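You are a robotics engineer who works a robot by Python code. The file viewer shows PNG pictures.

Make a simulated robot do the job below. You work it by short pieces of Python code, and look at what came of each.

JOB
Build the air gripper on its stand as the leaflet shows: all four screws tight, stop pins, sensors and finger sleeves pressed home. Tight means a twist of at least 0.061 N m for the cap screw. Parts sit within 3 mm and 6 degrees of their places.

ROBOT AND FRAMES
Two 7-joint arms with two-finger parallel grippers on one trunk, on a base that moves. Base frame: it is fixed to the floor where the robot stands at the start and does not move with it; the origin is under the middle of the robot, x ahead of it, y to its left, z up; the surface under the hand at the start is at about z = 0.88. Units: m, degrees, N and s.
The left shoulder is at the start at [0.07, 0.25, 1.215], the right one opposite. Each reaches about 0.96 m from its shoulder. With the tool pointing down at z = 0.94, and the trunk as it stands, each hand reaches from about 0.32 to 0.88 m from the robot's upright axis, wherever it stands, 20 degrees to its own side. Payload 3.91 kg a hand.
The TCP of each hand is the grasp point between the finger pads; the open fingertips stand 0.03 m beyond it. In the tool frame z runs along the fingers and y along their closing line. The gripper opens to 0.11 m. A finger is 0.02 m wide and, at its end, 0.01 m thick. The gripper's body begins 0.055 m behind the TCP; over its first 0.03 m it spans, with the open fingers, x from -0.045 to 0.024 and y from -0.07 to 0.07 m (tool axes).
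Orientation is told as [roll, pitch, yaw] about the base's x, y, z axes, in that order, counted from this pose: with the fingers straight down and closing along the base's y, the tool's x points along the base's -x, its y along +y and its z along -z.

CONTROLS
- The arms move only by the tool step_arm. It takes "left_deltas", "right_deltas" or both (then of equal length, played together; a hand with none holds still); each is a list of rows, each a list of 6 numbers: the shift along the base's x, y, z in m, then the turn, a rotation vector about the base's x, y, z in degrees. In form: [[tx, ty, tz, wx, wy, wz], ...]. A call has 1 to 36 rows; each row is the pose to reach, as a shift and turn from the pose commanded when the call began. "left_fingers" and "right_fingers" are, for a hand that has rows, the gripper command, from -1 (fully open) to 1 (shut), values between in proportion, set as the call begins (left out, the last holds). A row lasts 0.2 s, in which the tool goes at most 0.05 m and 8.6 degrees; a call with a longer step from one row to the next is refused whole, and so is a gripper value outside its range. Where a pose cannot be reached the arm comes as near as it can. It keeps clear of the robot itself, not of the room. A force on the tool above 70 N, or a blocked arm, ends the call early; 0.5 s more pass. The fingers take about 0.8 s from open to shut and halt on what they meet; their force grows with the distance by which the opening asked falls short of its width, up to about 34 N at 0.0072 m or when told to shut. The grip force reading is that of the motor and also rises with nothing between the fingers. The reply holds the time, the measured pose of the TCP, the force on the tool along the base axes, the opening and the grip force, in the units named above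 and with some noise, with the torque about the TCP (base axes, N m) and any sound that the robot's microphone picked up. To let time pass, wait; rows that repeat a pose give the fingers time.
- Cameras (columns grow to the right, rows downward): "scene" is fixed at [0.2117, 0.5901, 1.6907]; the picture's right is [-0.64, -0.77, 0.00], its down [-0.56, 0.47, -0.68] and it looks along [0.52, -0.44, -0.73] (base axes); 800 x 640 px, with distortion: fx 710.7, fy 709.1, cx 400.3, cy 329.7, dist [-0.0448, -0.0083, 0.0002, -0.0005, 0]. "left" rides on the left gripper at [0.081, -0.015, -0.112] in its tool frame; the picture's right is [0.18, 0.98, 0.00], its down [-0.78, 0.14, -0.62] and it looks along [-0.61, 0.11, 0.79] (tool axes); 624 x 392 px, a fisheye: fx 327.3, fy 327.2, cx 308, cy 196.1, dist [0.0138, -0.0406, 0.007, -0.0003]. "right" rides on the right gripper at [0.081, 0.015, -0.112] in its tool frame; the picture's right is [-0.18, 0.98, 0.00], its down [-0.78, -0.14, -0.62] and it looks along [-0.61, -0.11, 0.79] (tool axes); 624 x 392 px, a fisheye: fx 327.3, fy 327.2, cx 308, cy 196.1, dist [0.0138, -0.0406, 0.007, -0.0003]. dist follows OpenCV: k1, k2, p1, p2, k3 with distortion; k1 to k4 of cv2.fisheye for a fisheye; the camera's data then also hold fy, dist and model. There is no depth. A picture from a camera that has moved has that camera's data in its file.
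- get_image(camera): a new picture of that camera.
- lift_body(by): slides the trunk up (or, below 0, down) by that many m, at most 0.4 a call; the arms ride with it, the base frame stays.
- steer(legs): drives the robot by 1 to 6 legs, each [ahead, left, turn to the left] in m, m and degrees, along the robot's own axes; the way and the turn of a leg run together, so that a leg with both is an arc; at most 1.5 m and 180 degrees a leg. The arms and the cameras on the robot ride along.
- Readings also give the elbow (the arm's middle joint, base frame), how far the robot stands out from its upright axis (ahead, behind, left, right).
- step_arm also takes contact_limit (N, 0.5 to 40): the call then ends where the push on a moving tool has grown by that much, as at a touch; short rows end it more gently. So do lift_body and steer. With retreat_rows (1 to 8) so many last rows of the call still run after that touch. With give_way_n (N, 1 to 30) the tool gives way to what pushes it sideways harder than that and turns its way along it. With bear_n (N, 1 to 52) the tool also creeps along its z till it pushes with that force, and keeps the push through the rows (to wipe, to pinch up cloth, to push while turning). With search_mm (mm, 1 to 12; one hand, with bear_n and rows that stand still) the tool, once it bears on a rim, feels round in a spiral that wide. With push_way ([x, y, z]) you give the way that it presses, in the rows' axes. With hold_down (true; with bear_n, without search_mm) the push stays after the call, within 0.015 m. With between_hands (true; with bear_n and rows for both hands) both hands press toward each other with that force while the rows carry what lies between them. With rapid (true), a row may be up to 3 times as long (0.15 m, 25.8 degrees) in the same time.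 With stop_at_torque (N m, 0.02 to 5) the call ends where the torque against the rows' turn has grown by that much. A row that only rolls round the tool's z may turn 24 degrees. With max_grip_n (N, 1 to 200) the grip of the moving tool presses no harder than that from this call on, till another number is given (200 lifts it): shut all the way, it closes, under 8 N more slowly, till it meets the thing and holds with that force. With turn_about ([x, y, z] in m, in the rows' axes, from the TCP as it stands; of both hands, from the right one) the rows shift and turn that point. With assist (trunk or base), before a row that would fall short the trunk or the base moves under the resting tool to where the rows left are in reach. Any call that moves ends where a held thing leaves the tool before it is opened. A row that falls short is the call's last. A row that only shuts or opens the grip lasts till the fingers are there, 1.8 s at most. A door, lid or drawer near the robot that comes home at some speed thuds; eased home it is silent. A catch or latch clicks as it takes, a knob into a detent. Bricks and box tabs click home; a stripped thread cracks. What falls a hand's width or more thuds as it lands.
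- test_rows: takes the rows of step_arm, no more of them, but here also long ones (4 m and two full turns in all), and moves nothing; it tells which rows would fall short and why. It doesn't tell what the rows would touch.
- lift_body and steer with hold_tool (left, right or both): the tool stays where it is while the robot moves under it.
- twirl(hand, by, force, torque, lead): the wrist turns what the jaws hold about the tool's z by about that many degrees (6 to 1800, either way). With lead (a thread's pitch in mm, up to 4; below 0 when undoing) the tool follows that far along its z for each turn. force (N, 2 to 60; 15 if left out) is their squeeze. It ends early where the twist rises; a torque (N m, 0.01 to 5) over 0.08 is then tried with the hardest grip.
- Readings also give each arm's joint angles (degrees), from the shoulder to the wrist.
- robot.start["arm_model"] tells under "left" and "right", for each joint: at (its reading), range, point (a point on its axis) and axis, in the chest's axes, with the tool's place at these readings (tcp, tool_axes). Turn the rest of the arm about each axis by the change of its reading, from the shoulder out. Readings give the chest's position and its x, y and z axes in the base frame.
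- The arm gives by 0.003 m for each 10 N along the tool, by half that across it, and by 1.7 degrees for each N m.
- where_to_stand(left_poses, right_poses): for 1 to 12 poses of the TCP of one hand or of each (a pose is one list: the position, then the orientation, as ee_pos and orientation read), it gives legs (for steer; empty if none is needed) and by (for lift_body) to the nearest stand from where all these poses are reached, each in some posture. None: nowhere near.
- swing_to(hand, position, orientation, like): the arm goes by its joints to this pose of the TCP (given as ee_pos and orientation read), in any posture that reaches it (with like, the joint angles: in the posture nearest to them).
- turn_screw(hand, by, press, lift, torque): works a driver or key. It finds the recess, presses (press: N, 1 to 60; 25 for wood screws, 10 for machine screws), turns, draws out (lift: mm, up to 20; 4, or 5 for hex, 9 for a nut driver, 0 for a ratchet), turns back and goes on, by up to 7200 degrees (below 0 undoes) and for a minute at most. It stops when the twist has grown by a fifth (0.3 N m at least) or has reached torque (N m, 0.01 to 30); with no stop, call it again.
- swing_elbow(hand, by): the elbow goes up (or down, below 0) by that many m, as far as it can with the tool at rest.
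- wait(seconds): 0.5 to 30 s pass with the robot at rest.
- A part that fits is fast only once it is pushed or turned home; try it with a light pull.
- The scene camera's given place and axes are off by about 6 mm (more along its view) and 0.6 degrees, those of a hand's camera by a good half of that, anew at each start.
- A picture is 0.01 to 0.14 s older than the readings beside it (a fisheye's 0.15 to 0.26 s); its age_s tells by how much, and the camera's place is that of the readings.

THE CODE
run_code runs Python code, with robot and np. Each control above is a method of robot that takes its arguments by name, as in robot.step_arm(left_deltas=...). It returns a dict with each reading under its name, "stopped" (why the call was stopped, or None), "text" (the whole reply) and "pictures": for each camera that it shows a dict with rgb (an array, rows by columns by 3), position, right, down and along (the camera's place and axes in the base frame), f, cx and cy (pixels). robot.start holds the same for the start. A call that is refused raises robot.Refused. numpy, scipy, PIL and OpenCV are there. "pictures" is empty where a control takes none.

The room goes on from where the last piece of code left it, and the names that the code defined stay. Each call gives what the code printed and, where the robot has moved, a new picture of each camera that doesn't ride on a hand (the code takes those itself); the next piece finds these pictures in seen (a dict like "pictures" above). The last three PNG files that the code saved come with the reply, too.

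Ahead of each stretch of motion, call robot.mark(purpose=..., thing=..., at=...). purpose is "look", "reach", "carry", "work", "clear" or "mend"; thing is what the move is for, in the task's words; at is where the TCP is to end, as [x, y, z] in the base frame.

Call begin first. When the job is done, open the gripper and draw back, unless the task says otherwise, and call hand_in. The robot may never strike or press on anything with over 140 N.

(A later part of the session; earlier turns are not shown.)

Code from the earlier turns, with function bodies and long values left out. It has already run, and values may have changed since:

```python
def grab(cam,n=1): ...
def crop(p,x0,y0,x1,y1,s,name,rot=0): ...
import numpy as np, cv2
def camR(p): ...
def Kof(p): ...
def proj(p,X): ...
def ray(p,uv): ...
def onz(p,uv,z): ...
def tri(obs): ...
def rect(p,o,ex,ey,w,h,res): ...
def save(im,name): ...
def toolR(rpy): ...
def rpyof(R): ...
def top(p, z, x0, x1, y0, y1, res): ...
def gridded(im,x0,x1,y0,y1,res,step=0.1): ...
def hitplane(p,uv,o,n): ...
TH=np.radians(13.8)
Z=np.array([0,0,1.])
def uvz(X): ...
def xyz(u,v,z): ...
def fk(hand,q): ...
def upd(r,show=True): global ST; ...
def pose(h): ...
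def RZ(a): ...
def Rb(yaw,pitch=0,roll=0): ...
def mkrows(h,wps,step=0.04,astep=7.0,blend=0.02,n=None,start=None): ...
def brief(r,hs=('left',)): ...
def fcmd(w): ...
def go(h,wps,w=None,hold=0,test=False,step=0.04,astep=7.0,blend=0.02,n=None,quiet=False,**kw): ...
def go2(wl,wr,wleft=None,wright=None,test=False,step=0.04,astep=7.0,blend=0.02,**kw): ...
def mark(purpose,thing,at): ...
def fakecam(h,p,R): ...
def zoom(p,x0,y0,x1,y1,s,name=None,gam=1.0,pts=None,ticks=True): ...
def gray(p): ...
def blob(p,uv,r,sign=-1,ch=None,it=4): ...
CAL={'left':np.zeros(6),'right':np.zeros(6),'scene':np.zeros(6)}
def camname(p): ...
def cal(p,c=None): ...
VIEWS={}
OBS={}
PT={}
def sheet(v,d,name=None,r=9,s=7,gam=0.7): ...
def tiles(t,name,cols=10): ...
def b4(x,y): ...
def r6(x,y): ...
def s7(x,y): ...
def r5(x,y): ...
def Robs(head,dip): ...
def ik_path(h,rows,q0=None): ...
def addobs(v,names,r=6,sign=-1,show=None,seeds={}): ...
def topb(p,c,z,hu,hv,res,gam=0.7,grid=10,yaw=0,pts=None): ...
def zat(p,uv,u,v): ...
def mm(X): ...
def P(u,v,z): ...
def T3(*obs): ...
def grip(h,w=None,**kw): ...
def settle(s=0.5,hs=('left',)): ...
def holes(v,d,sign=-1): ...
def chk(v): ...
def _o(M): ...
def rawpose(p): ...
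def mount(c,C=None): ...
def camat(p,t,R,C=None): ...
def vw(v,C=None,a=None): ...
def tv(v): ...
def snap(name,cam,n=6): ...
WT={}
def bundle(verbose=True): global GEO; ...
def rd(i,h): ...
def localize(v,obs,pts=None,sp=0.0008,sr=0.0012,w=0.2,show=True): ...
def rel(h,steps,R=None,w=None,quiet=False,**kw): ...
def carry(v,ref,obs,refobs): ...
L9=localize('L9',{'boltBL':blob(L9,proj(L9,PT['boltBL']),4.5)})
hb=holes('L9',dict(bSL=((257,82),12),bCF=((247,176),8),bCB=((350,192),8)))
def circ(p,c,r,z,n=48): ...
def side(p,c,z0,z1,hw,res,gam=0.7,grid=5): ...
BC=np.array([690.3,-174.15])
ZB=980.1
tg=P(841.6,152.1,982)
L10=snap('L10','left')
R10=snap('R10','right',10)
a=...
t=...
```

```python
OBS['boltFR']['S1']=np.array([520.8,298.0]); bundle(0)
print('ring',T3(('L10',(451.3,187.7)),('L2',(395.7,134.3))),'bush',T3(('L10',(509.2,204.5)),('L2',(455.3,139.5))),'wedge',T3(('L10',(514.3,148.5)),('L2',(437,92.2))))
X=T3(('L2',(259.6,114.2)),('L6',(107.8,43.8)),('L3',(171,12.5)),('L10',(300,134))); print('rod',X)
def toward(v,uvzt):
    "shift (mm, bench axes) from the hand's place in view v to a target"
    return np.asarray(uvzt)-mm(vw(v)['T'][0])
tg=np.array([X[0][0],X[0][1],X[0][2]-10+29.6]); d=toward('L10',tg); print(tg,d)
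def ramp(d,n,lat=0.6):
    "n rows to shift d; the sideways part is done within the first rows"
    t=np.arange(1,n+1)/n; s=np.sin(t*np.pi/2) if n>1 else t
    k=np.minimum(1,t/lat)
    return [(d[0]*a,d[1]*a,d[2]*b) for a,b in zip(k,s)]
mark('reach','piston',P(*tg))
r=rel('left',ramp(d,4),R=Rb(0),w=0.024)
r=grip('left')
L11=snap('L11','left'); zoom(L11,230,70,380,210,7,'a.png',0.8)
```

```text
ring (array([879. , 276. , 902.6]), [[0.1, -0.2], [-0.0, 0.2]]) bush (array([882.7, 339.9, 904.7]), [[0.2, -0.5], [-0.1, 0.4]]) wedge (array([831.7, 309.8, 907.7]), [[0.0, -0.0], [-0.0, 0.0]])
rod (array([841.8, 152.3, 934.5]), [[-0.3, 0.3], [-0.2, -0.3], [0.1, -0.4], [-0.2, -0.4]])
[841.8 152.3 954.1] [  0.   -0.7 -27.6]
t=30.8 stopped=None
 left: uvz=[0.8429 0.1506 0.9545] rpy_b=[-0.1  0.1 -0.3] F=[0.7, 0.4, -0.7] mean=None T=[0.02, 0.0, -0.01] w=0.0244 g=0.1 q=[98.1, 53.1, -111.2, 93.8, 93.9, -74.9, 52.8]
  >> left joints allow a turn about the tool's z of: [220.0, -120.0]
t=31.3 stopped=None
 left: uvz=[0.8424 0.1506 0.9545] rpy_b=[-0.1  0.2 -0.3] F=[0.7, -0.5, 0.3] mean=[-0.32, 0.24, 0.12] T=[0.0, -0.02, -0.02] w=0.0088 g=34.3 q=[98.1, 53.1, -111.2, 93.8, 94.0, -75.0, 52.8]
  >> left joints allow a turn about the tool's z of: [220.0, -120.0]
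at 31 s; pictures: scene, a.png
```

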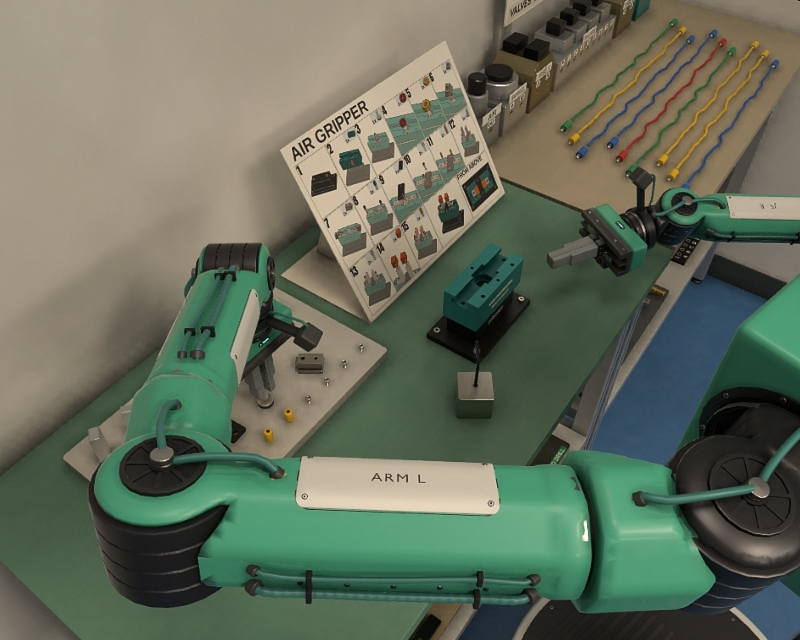

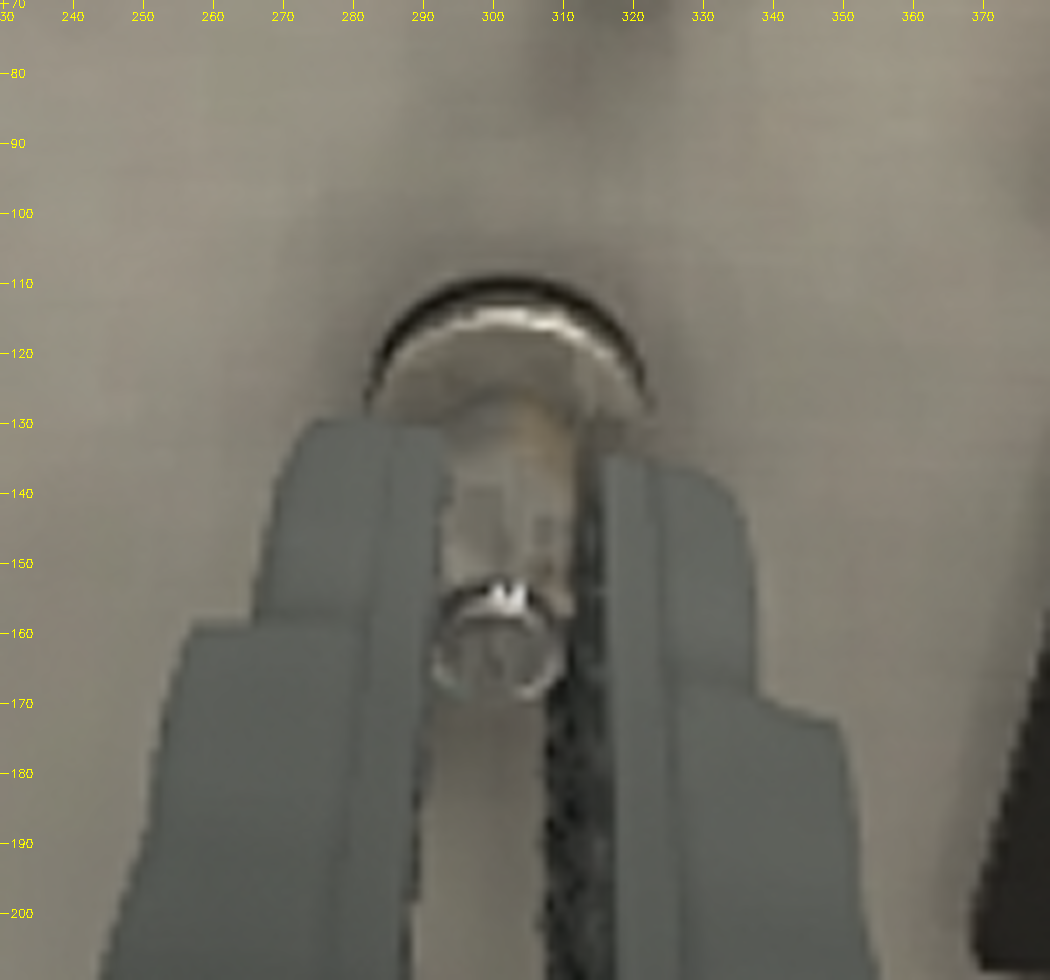

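```python
RAD=dict(j2s=2.0,j2d=2.3,sen1=2.2,sen2=2.2,j1s=2.0,j1d=2.3,SL=3.15,SR=3.15,CF=2.4,CB=2.4,stR=3.1,stL=3.1)
def auto(v,names,show=True,tile=None,**kw):
    p=vw(v); o={}
    for n in names:
        uv=proj(p,PT[n]); rr=RAD[n]/1000/np.linalg.norm(PT[n]-p['position'])*p['f']*1.35+1.8
        if not(rr<uv[0]<623-rr and rr<uv[1]<391-rr): continue
        o[n]=blob(p,uv,rr)
    if tile: tiles(sheet(v,o),tile,len(o))
    p['obs']=o; VIEWS[v]['obs']=o
    return localize(v,o,show=show,**kw)
def intool(p,X):
    t,R=p['T']; return (R.T@(np.asarray(X)-t)*1000).round(2)
L11=auto('L11',['j2s','j2d','sen1','sen2'])
rod=intool(L11,onz(L11,(300.5,163.3),0.9345)); print('rod top in tool',rod)
BC=mm((PT['CF']+PT['CB'])/2)[:2]; ZB=980.8; BY=-0.13; print(BC)
tg=P(BC[0]+rod[0],BC[1],ZB+6+39.7+rod[2])
mark('carry','piston',tg)
r=go('left',[(P(842,151,1010),None),(P(790,40,1065),None),(P(700,-150,1068),Rb(BY)),(tg,None)],step=0.04)
L12=snap('L12','left'); R12=snap('R12','right',10)
zoom(L12,140,40,470,250,4.5,'a.png',0.7); zoom(R12,220,0,480,160,5,'b.png',0.6)
```

```text
L11 adj [-1.1  0.4  0.3] [ 0.01  0.01 -0.05] res {'j2s': [-0.0, 0.01], 'j2d': [-0.08, -0.13], 'sen1': [0.06, 0.08], 'sen2': [0.0, -0.0]} tcp [841.3 151.2 954.6]
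rod top in tool [-1.5   0.34 20.06]
[ 690.4 -174.3]
t=34.8 stopped=None
 left: uvz=[ 0.6882 -0.173   1.0468] rpy_b=[-0.2 -0.1 -0.1] F=[-0.6, 0.4, 0.0] mean=None T=[0.01, -0.02, 0.02] w=0.0088 g=34.0 q=[103.5, 17.4, -103.0, 98.4, 101.4, -79.4, 92.1]
  >> left joints allow a turn about the tool's z of: [260.0, -80.0]
at 35 s; pictures: scene, a.png, b.png
```

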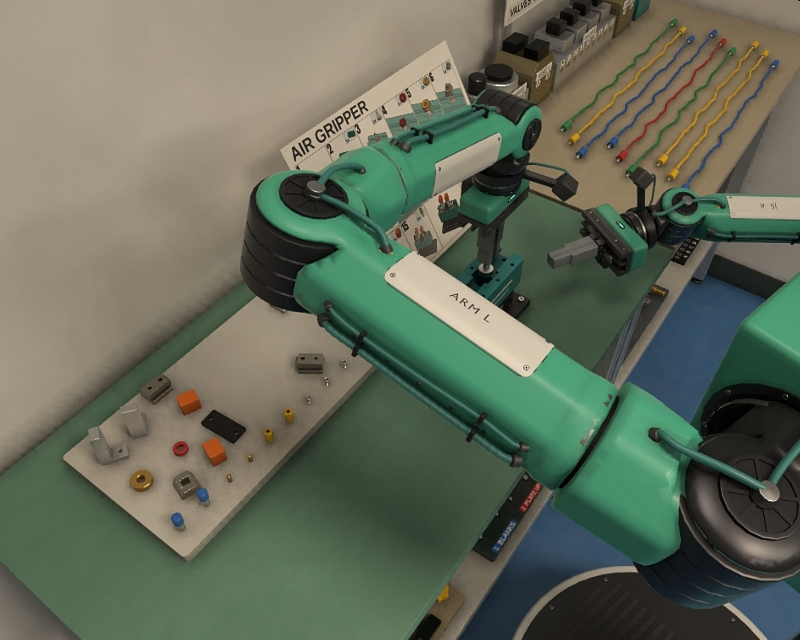

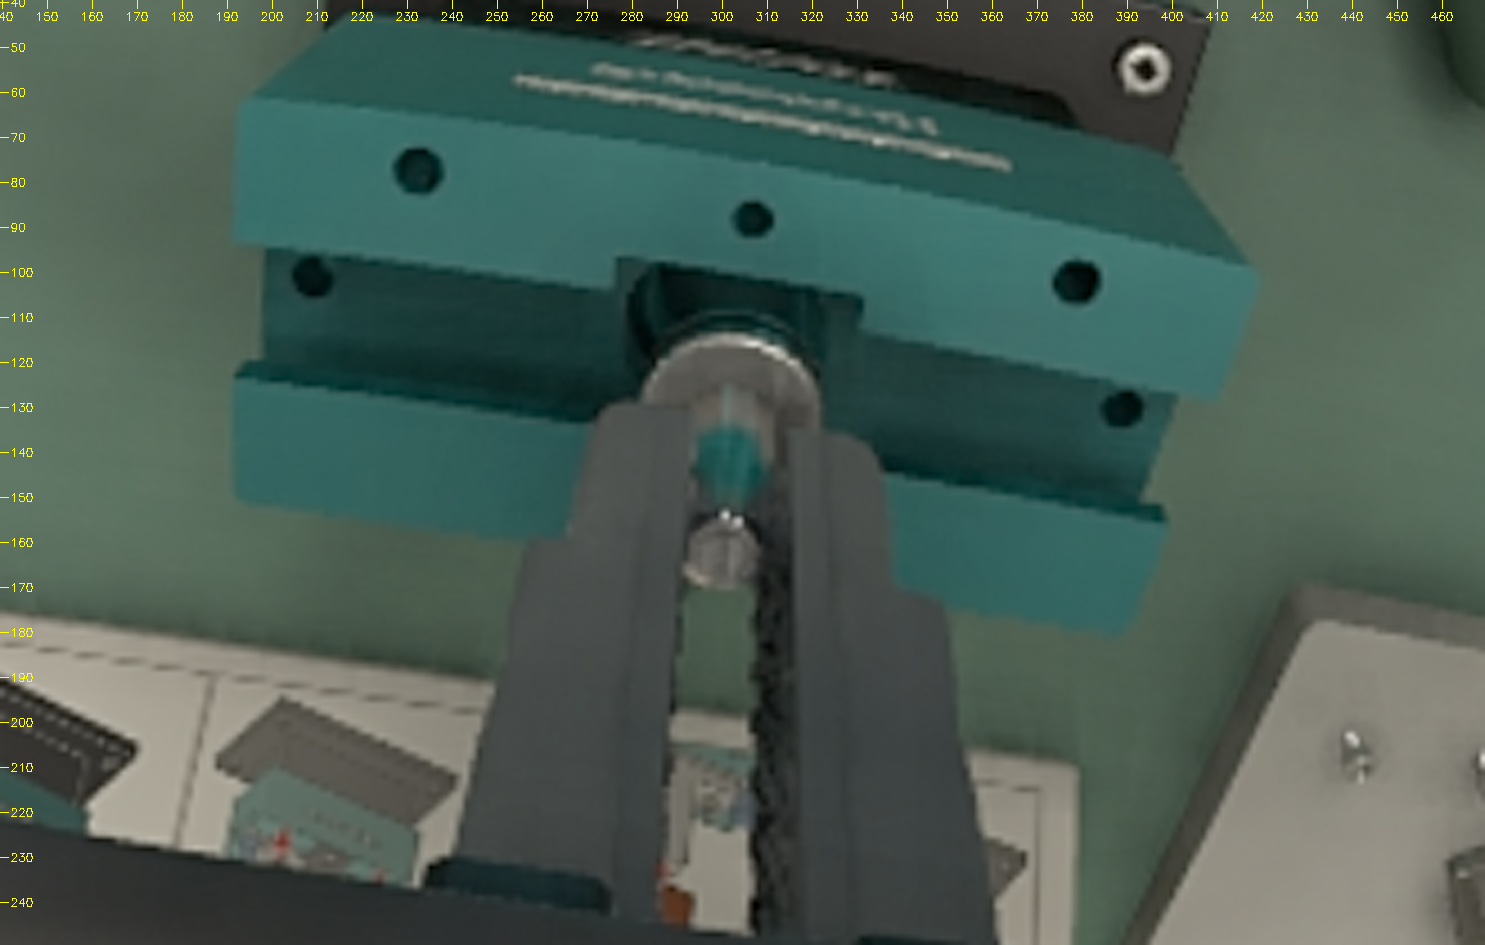

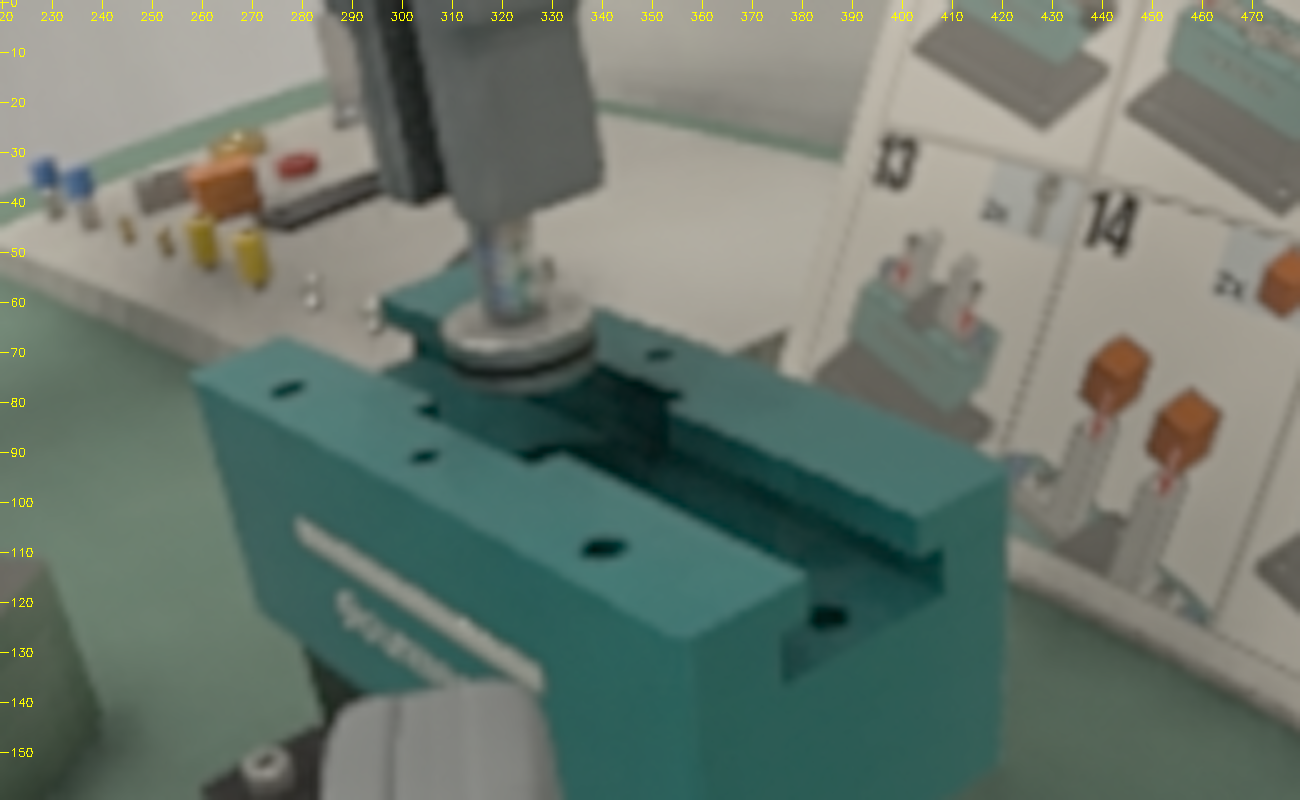

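```python
PT['stL']=P(BC[0],BC[1]+58.7,ZB-14.4)
L12=auto('L12',['SL','CF','SR','stR','stL'])
for n,uv in VIEWS['L12']['obs'].items(): OBS.setdefault(n,{})['L12']=uv
OBS['boltFL']['L12']=blob(L12,(393.5,55),3.8)
bundle(0)
for n in ('SL','CF','CB','SR','stR','boltFL','boltBL','boltFR','boltBR'): print(n,mm(PT[n]))
print(CAL['left'][:3]*1000,np.degrees(CAL['left'][3:]))
L12=vw('L12'); print(mm(L12['T'][0]), rpyof(RZ(-np.degrees(TH))@L12['T'][1]))
BC=mm((PT['CF']+PT['CB'])/2)[:2]; ZB=mm((PT['CF']+PT['CB']))[2]/2; print(BC,ZB)
print('stL',mm(onz(L12,OBS['stL']['L12'],PT['stR'][2])))
R12=auto('R12',['SL','CF','CB','SR','stR'])
def world(p,x): t,R=p['T']; return t+R@np.asarray(x)/1000
c=mm(world(L12,rod+[0,0,31.7])); print('disc top',c)
zoom(R12,295,45,350,90,16,'a.png',0.6,pts=np.vstack([circ(R12,c,11,c[2],24),circ(R12,c,11,c[2]-8,24)]))
zoom(L12,270,95,335,175,10,'b.png',0.6,pts=np.vstack([circ(L12,c,11,c[2],24),circ(L12,mm(world(L12,rod)),3.5,c[2]+31.7,16)]))
```

```text
L12 adj [-0.6 -0.8  0.1] [-0.01  0.04 -0.02] res {'SL': [-0.12, 0.26], 'CF': [-0.01, 0.05], 'SR': [0.12, 0.21], 'stR': [-0.25, -0.47], 'stL': [0.21, -0.27]} tcp [ 687.2 -173.5 1046.3]
SL [ 668.1 -132.2  980.7]
CF [ 668.  -174.1  980.7]
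CB [ 713.  -174.3  980.8]
SR [ 668.  -216.1  980.7]
stR [ 690.6 -232.4  966.4]
boltFL [ 654.3 -105.9  895.9]
boltBL [ 726.7 -106.   895.5]
boltFR [ 654.9 -241.8  895.9]
boltBR [ 726.5 -241.7  896.4]
[-0.3997  3.8069  3.0808] [ 0.3973 -0.0608  0.3075]
[ 687.4 -173.4 1046.3] [-0.0298 -0.0823 -0.1041]
[ 690.5 -174.2] 980.75
stL [ 690.8 -115.6  966.4]
R12 adj [-0.6 -0.6 -0.6] [ 0.03 -0.01 -0.07] res {'SL': [0.06, 0.03], 'CF': [-0.12, 0.11], 'CB': [3.71, -8.16], 'SR': [0.0, 0.03], 'stR': [-0.4, 0.23]} tcp [ 606.3 -275.3  991.1]
disc top [ 689.  -173.1  994.6]
at 35 s; pictures: a.png, b.png
```

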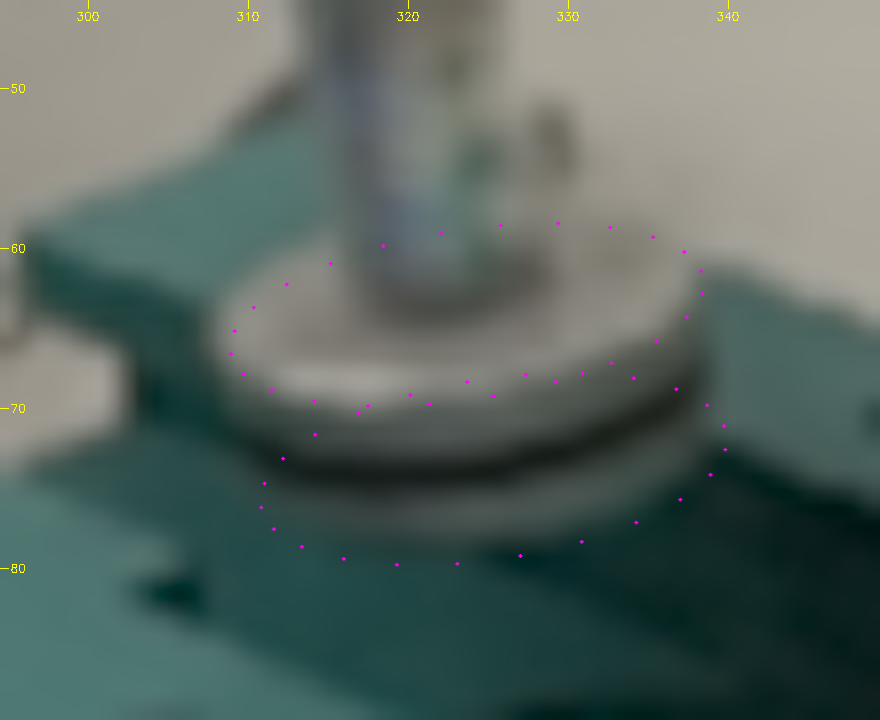

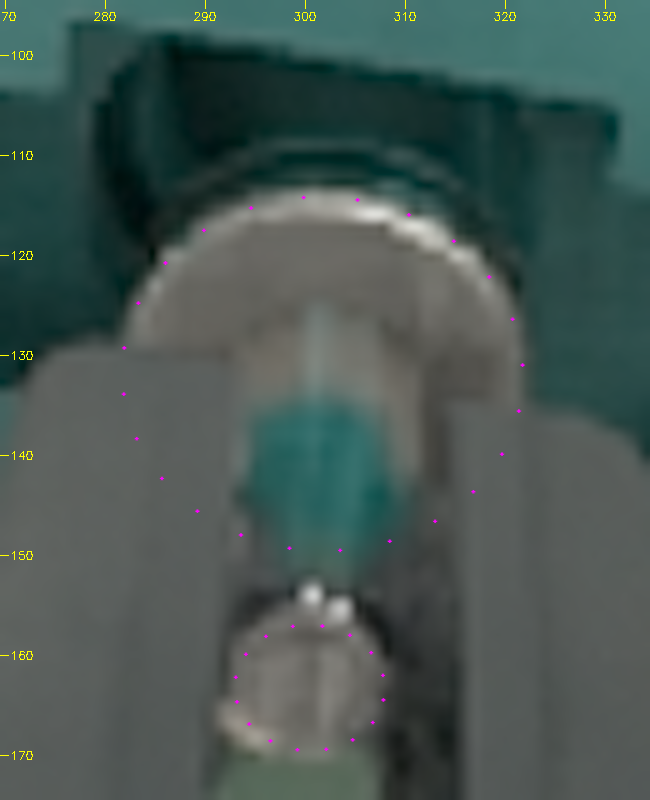

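```python
mark('carry','piston',P(689.3,-174.5,1011.5))
r=rel('left',[(1.9,-1.2,-z) for z in (4,9,14,19,23,26,28,30,32,33.5,34.8)],contact_limit=4)
L13=snap('L13','left'); R13=snap('R13','right',8)
L13=auto('L13',['SL','CF','SR','stR'])
zoom(L13,140,40,470,250,4.5,'a.png',0.7); zoom(R13,220,0,480,160,5,'b.png',0.6)
```

```text
t=37.4 stopped=None
 left: uvz=[ 0.69   -0.174   1.0124] rpy_b=[-0.2 -0.2 -0.1] F=[0.9, -0.3, -0.8] mean=None T=[-0.02, -0.02, -0.03] w=0.0088 g=34.4 q=[101.6, 16.7, -105.4, 98.1, 99.2, -76.5, 92.4]
  >> left joints allow a turn about the tool's z of: [260.0, -80.0]
L13 adj [0.3 0.3 0.3] [ 0.    0.01 -0.07] res {'SL': [-0.06, 0.08], 'CF': [0.1, 0.05], 'SR': [0.11, 0.04], 'stR': [-0.2, -0.2]} tcp [ 689.2 -174.  1012.6]
at 37 s; pictures: scene, a.png, b.png
```

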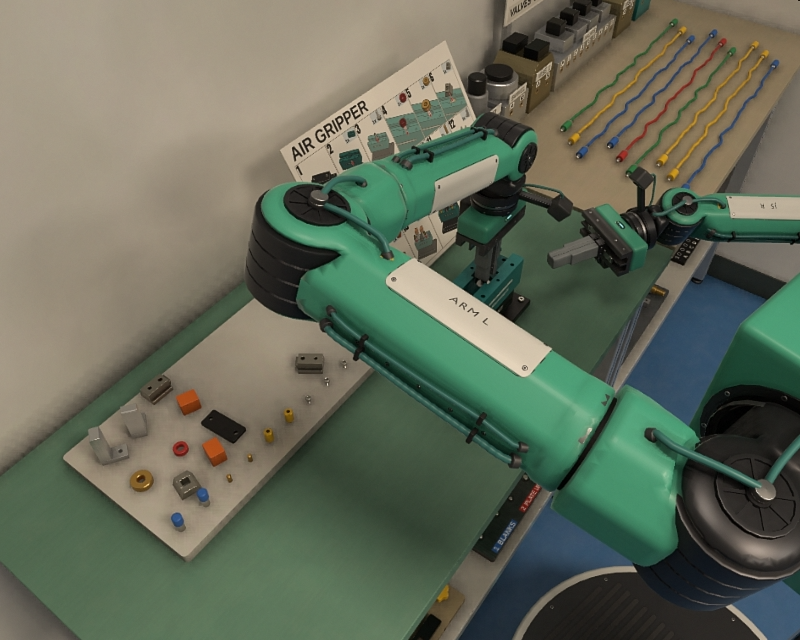

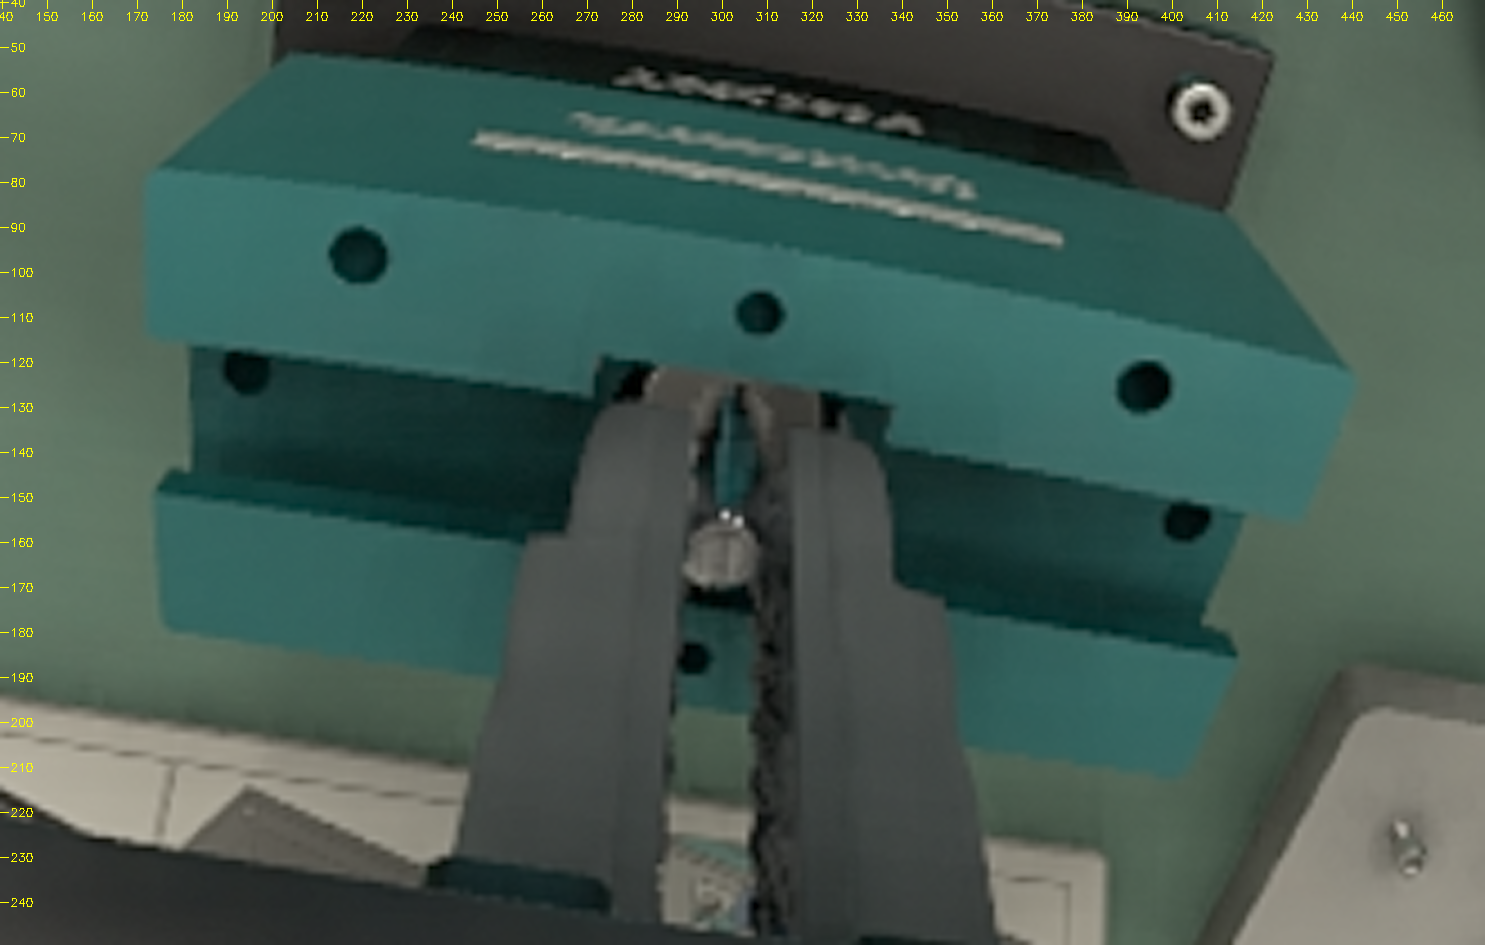

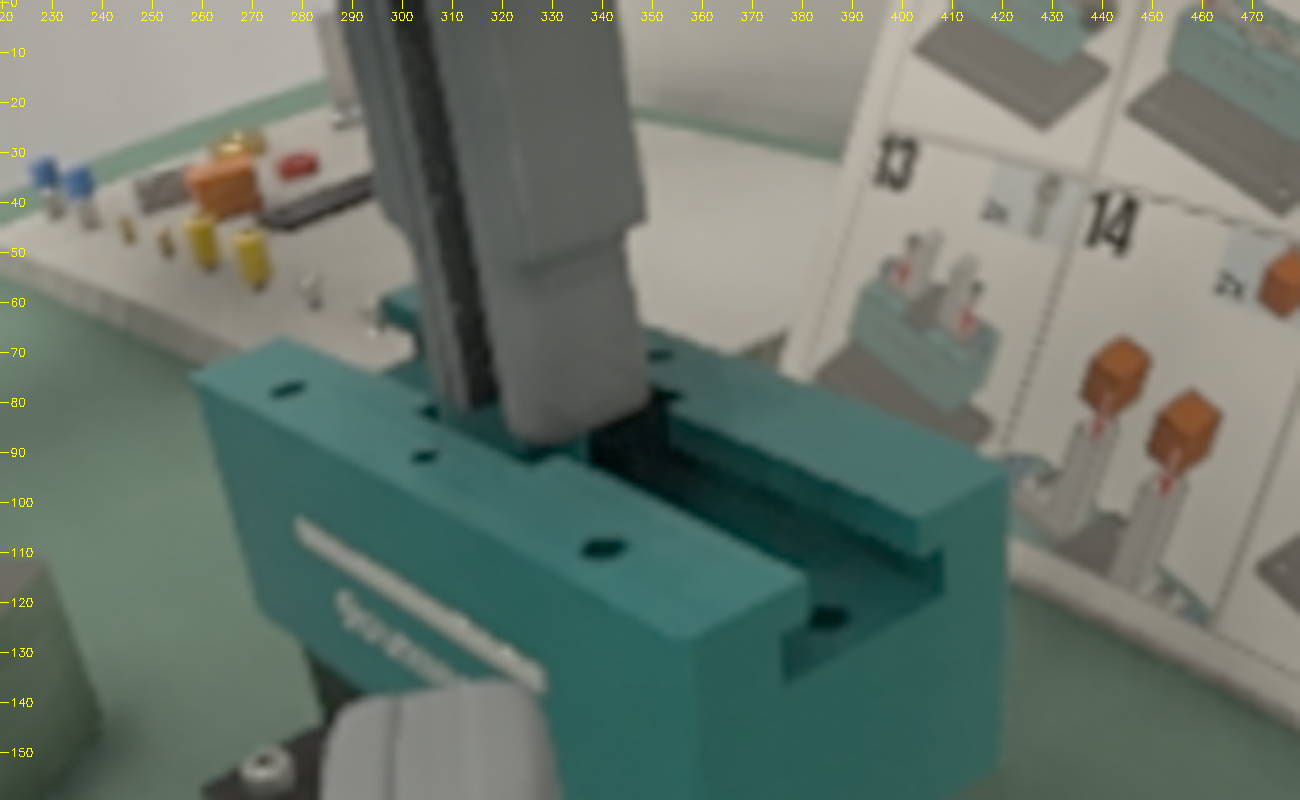

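```python
r=rel('left',[(0,0,-1.6)],quiet=True)
mark('clear','piston',P(689.3,-174.3,1016))
r=rel('left',[(0,0,0),(0,0,0),(0,0,2),(0,0,6)],w=0.032)
L14=snap('L14','left'); R14=snap('R14','right',8)
L14=auto('L14',['SL','CF','SR','CB']); R14=auto('R14',['SL','CF','SR','stR'])
zoom(L14,240,80,380,200,8,'a.png',0.7,pts=circ(L14,BC,3.5,ZB,12)); zoom(R14,280,40,380,130,10,'b.png',0.6,pts=circ(R14,BC,3.5,ZB,12))
```

```text
t=44.0 stopped=None
 left: uvz=[ 0.6895 -0.1739  1.0162] rpy_b=[ 0.   0.  -0.2] F=[0.3, -0.7, 0.2] mean=None T=[0.01, 0.02, 0.05] w=0.0324 g=0.1 q=[101.8, 16.7, -105.1, 98.1, 99.6, -77.1, 92.4]
  >> left joints allow a turn about the tool's z of: [260.0, -80.0]
L14 adj [ 1.1 -0.2 -3.2] [ 0.02 -0.01 -0.08] res {'SL': [-0.16, 0.12], 'CF': [0.11, 0.04], 'SR': [0.1, -0.16], 'CB': [-0.09, -0.0]} tcp [ 689.5 -173.8 1013.3]
R14 adj [-0.2  0.2 -1.1] [-0.    0.02 -0.02] res {'SL': [0.19, 0.0], 'CF': [-0.15, -0.01], 'SR': [0.08, -0.07], 'stR': [-0.11, 0.11]} tcp [ 606.6 -274.5  990.9]
at 44 s; pictures: scene, a.png, b.png
```

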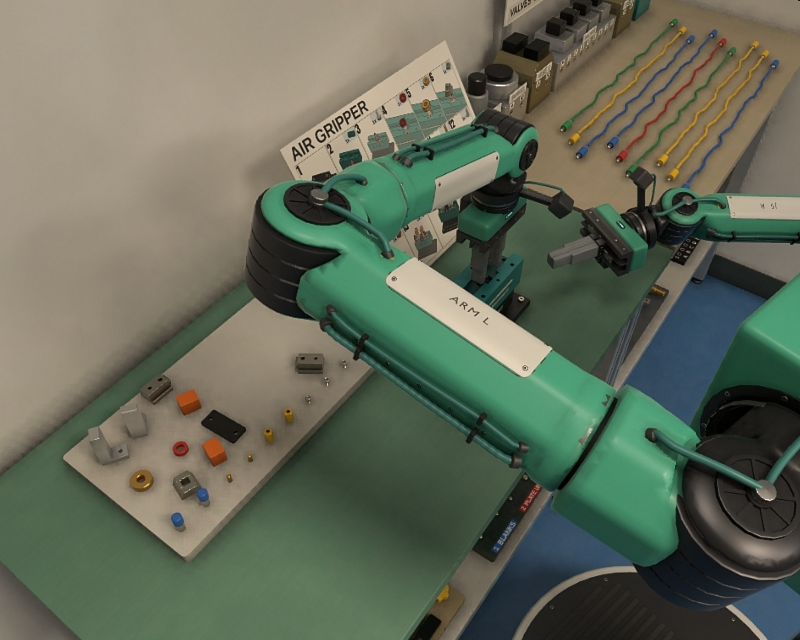

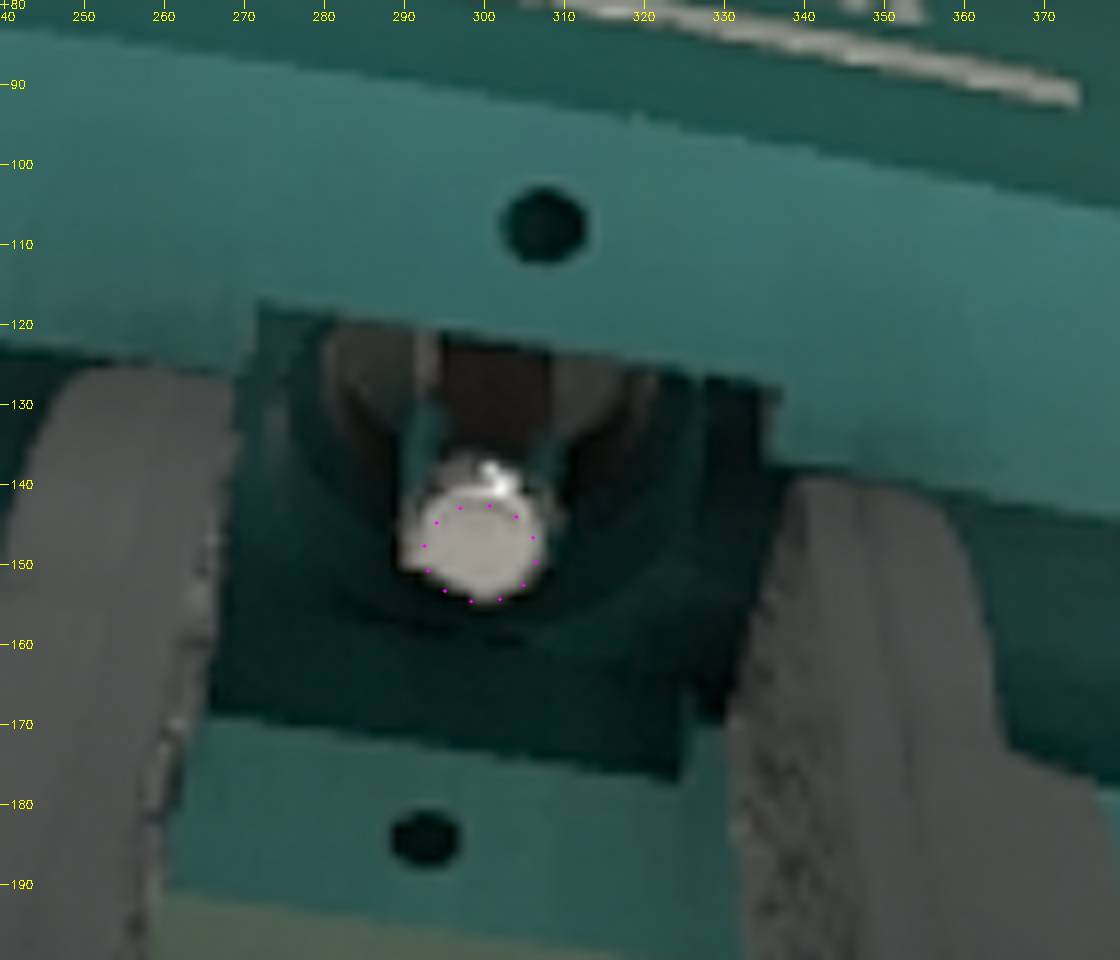

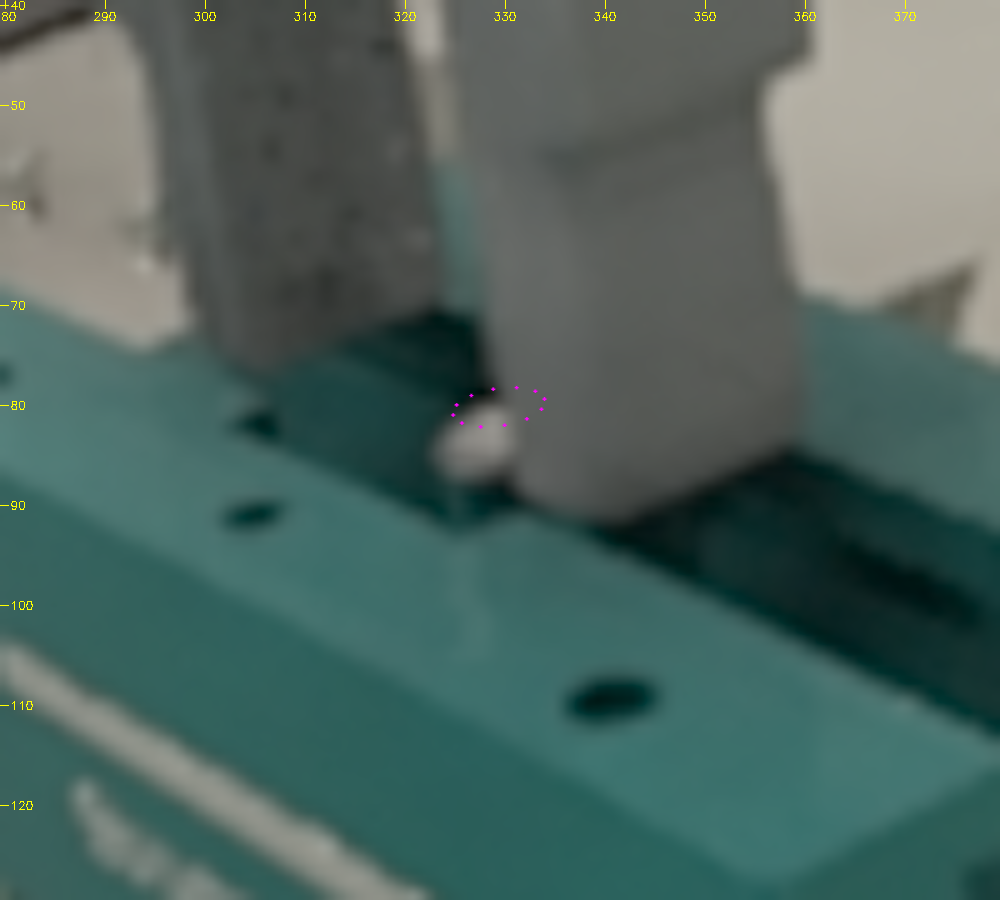

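```python
print('rod',T3(('L14',(299.7,148.3)),('R14',(329.3,82))))
tg=P(879,276,950)
mark('reach','red ring',tg)
r=go('left',[(P(692,-170,1045),None),(P(770,30,1045),None),(P(872,262,990),Rb(0)),(tg,None)],hold=1,step=0.045)
L15=snap('L15','left')
zoom(L15,60,0,560,260,3,'a.png',0.8)
zoom(L15,265,95,335,155,12,'b.png',0.8)
```

```text
rod (array([ 690.7, -174. ,  979.3]), [[0.3, -0.6], [0.3, -0.3]])
t=47.7 stopped=None
 left: uvz=[0.8791 0.2748 0.9499] rpy_b=[ 0.1 -0.4  0.2] F=[0.3, 0.6, 0.9] mean=None T=[0.0, -0.03, 0.01] w=0.0324 g=0.0 q=[96.9, 61.1, -111.1, 84.2, 94.7, -75.1, 35.9]
  >> left joints allow a turn about the tool's z of: [200.0, -130.0]
at 48 s; pictures: scene, a.png, b.png
```

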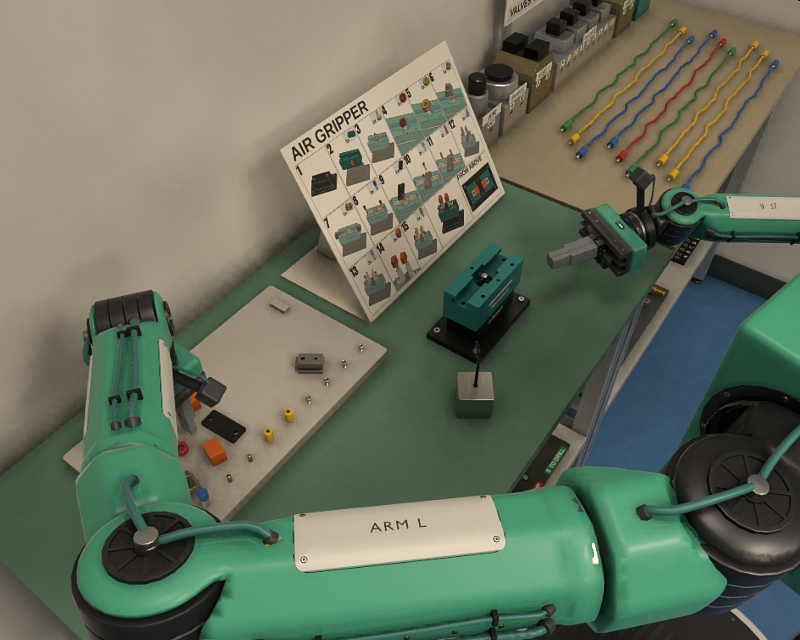

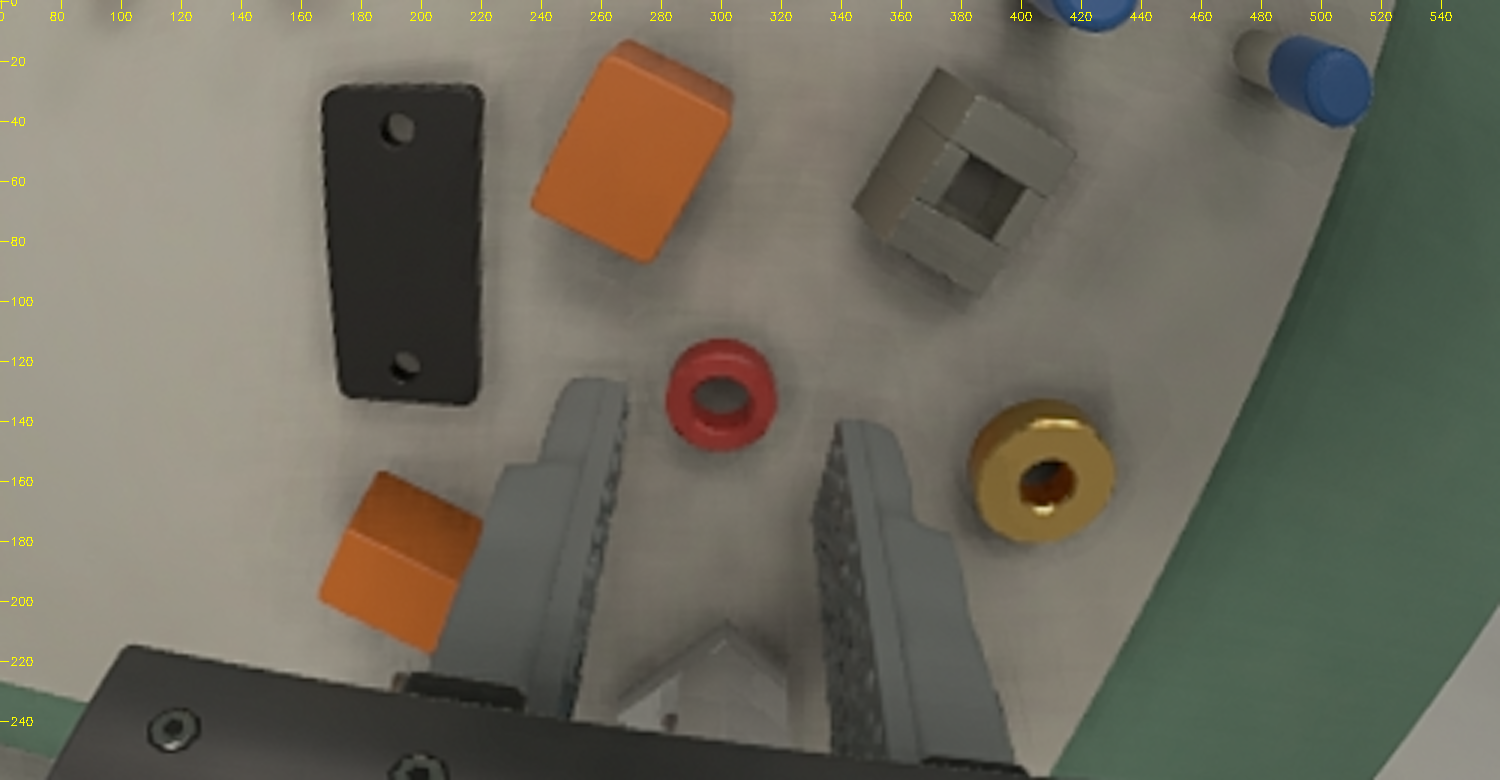

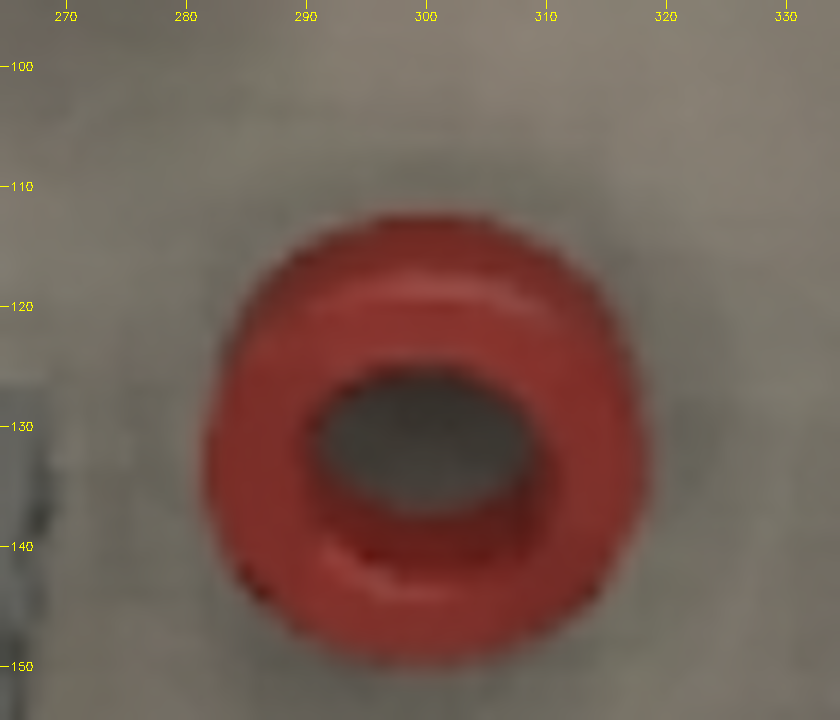

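```python
def colcent(p,uv,r,f):
    im=p['f32']; g=f(im[...,0],im[...,1],im[...,2]); return blob(p,uv,r,+1,ch=g)
print('ring',T3(('L15',(300,131.2)),('L10',(450.3,185.6)),('L2',(395.5,133.3))))
print('bush',T3(('L15',(407,156.5)),('L10',(507.2,200.7)),('L2',(454.2,138))))
c=mm(onz(L15,(300,131.2),0.8984)); tg=np.array([c[0],c[1],898.0+29.6]); d=toward('L15',tg); print(c,mm(L15['T'][0]),d)
mark('reach','red ring',P(*tg))
r=rel('left',ramp(d,4),R=Rb(0))
r=grip('left',max_grip_n=18)
L16=snap('L16','left'); zoom(L16,230,90,380,210,7,'a.png',0.8)
```

```text
ring (array([877.9, 275.1, 901.9]), [[0.8, 0.6], [0.4, 0.0], [-0.8, -0.2]])
bush (array([881.9, 338.8, 901.3]), [[1.3, 1.1], [0.1, -0.1], [-0.9, -0.4]])
[879.4 274.8 898.4] [878.7 275.5 949.2] [  0.7  -0.7 -21.6]
t=48.9 stopped=None
 left: uvz=[0.88   0.2743 0.9281] rpy_b=[-0.2  0.2  0.2] F=[0.4, 0.7, 0.4] mean=None T=[0.0, 0.0, 0.04] w=0.0324 g=0.1 q=[95.8, 60.2, -113.0, 83.1, 95.4, -72.5, 35.5]
  >> left joints allow a turn about the tool's z of: [200.0, -130.0]
t=49.9 stopped=None
 left: uvz=[0.8801 0.2744 0.9282] rpy_b=[-0.2  0.3  0.2] F=[-1.0, -1.0, 0.0] mean=[-0.19, 0.09, 0.02] T=[-0.01, 0.01, 0.04] w=0.0186 g=17.3 q=[95.8, 60.1, -112.9, 83.0, 95.6, -72.7, 35.4]
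  >> left joints allow a turn about the tool's z of: [200.0, -130.0]
at 50 s; pictures: scene, a.png
```

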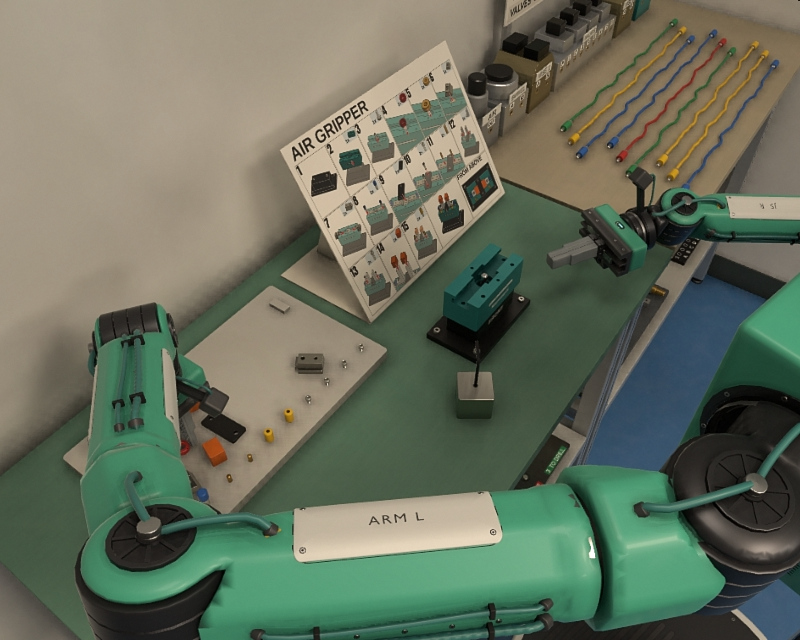

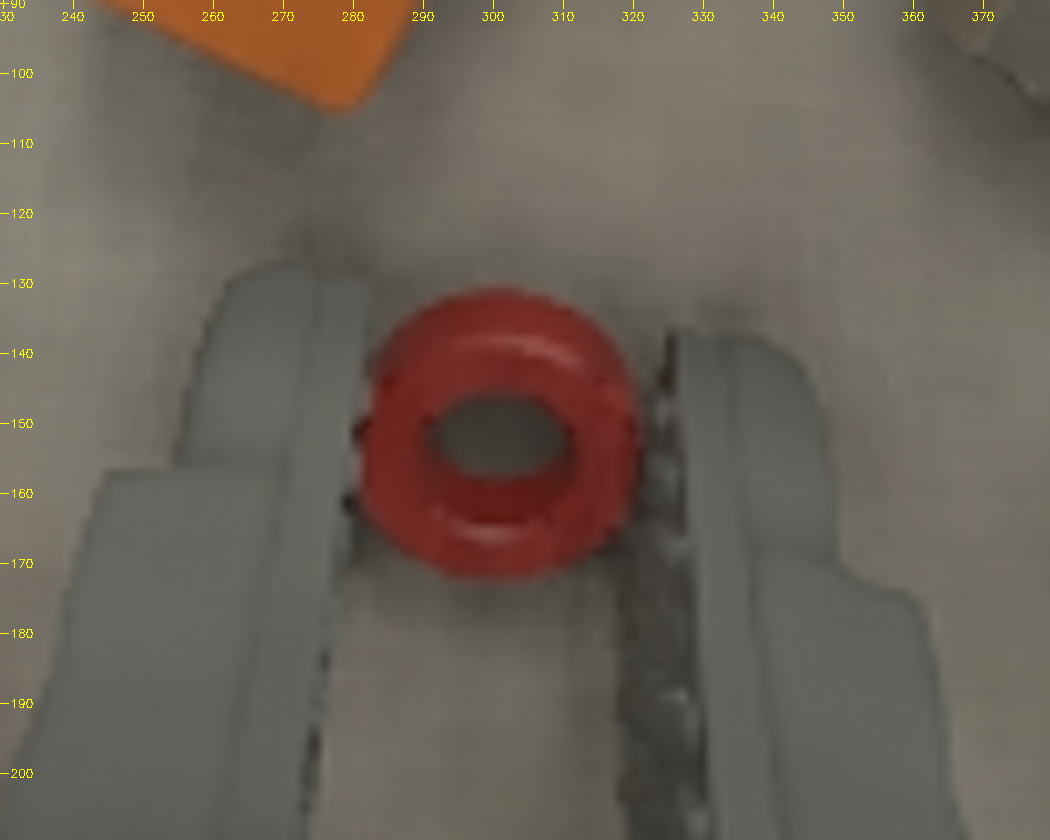

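```python
ring=onz(tv('L16'),(300.8,151.7),0.0295)*1000; print(ring)
tg=P(BC[0]+ring[0],BC[1],1018)
mark('carry','red ring',tg)
r=go('left',[(P(879,275,985),None),(P(780,60,1045),None),(P(695,-160,1048),Rb(BY)),(tg,None)],hold=1,step=0.045)
L17=snap('L17','left'); R17=snap('R17','right',8)
L17=auto('L17',['SL','CF','SR','stR']); R17=auto('R17',['SL','CF','SR','stR'])
c=mm(world(L17,ring)); print(c)
zoom(L17,240,80,380,200,8,'a.png',0.7,pts=circ(L17,c,9.5,c[2],16)); zoom(R17,290,45,370,110,12,'b.png',0.6,pts=np.vstack([circ(R17,c,9.5,c[2]+3.5,24),circ(R17,c,9.5,c[2]-3.5,24)]))
```

```text
[-0.7517  0.1655 29.5   ]
t=54.0 stopped=None
 left: uvz=[ 0.688  -0.174   1.0183] rpy_b=[ 0.1 -0.3 -0.1] F=[-0.3, 0.2, -0.6] mean=None T=[0.0, -0.01, -0.02] w=0.0186 g=16.8 q=[102.4, 16.7, -105.3, 98.4, 99.8, -77.0, 92.6]
  >> left joints allow a turn about the tool's z of: [260.0, -80.0]
L17 adj [ 0.9 -1.6  0.7] [ 0.02  0.01 -0.1 ] res {'SL': [-0.12, 0.29], 'CF': [0.15, 0.01], 'SR': [-0.06, -0.11], 'stR': [-0.05, -0.13]} tcp [ 688.4 -174.4 1018.6]
R17 adj [-1.  -0.1 -0.5] [ 0.01  0.02 -0.01] res {'SL': [0.11, -0.02], 'CF': [-0.21, -0.08], 'SR': [0.1, -0.07], 'stR': [-0.04, 0.21]} tcp [ 606.5 -274.7  990.9]
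[ 689.3 -174.1  989.1]
at 54 s; pictures: scene, a.png, b.png
```

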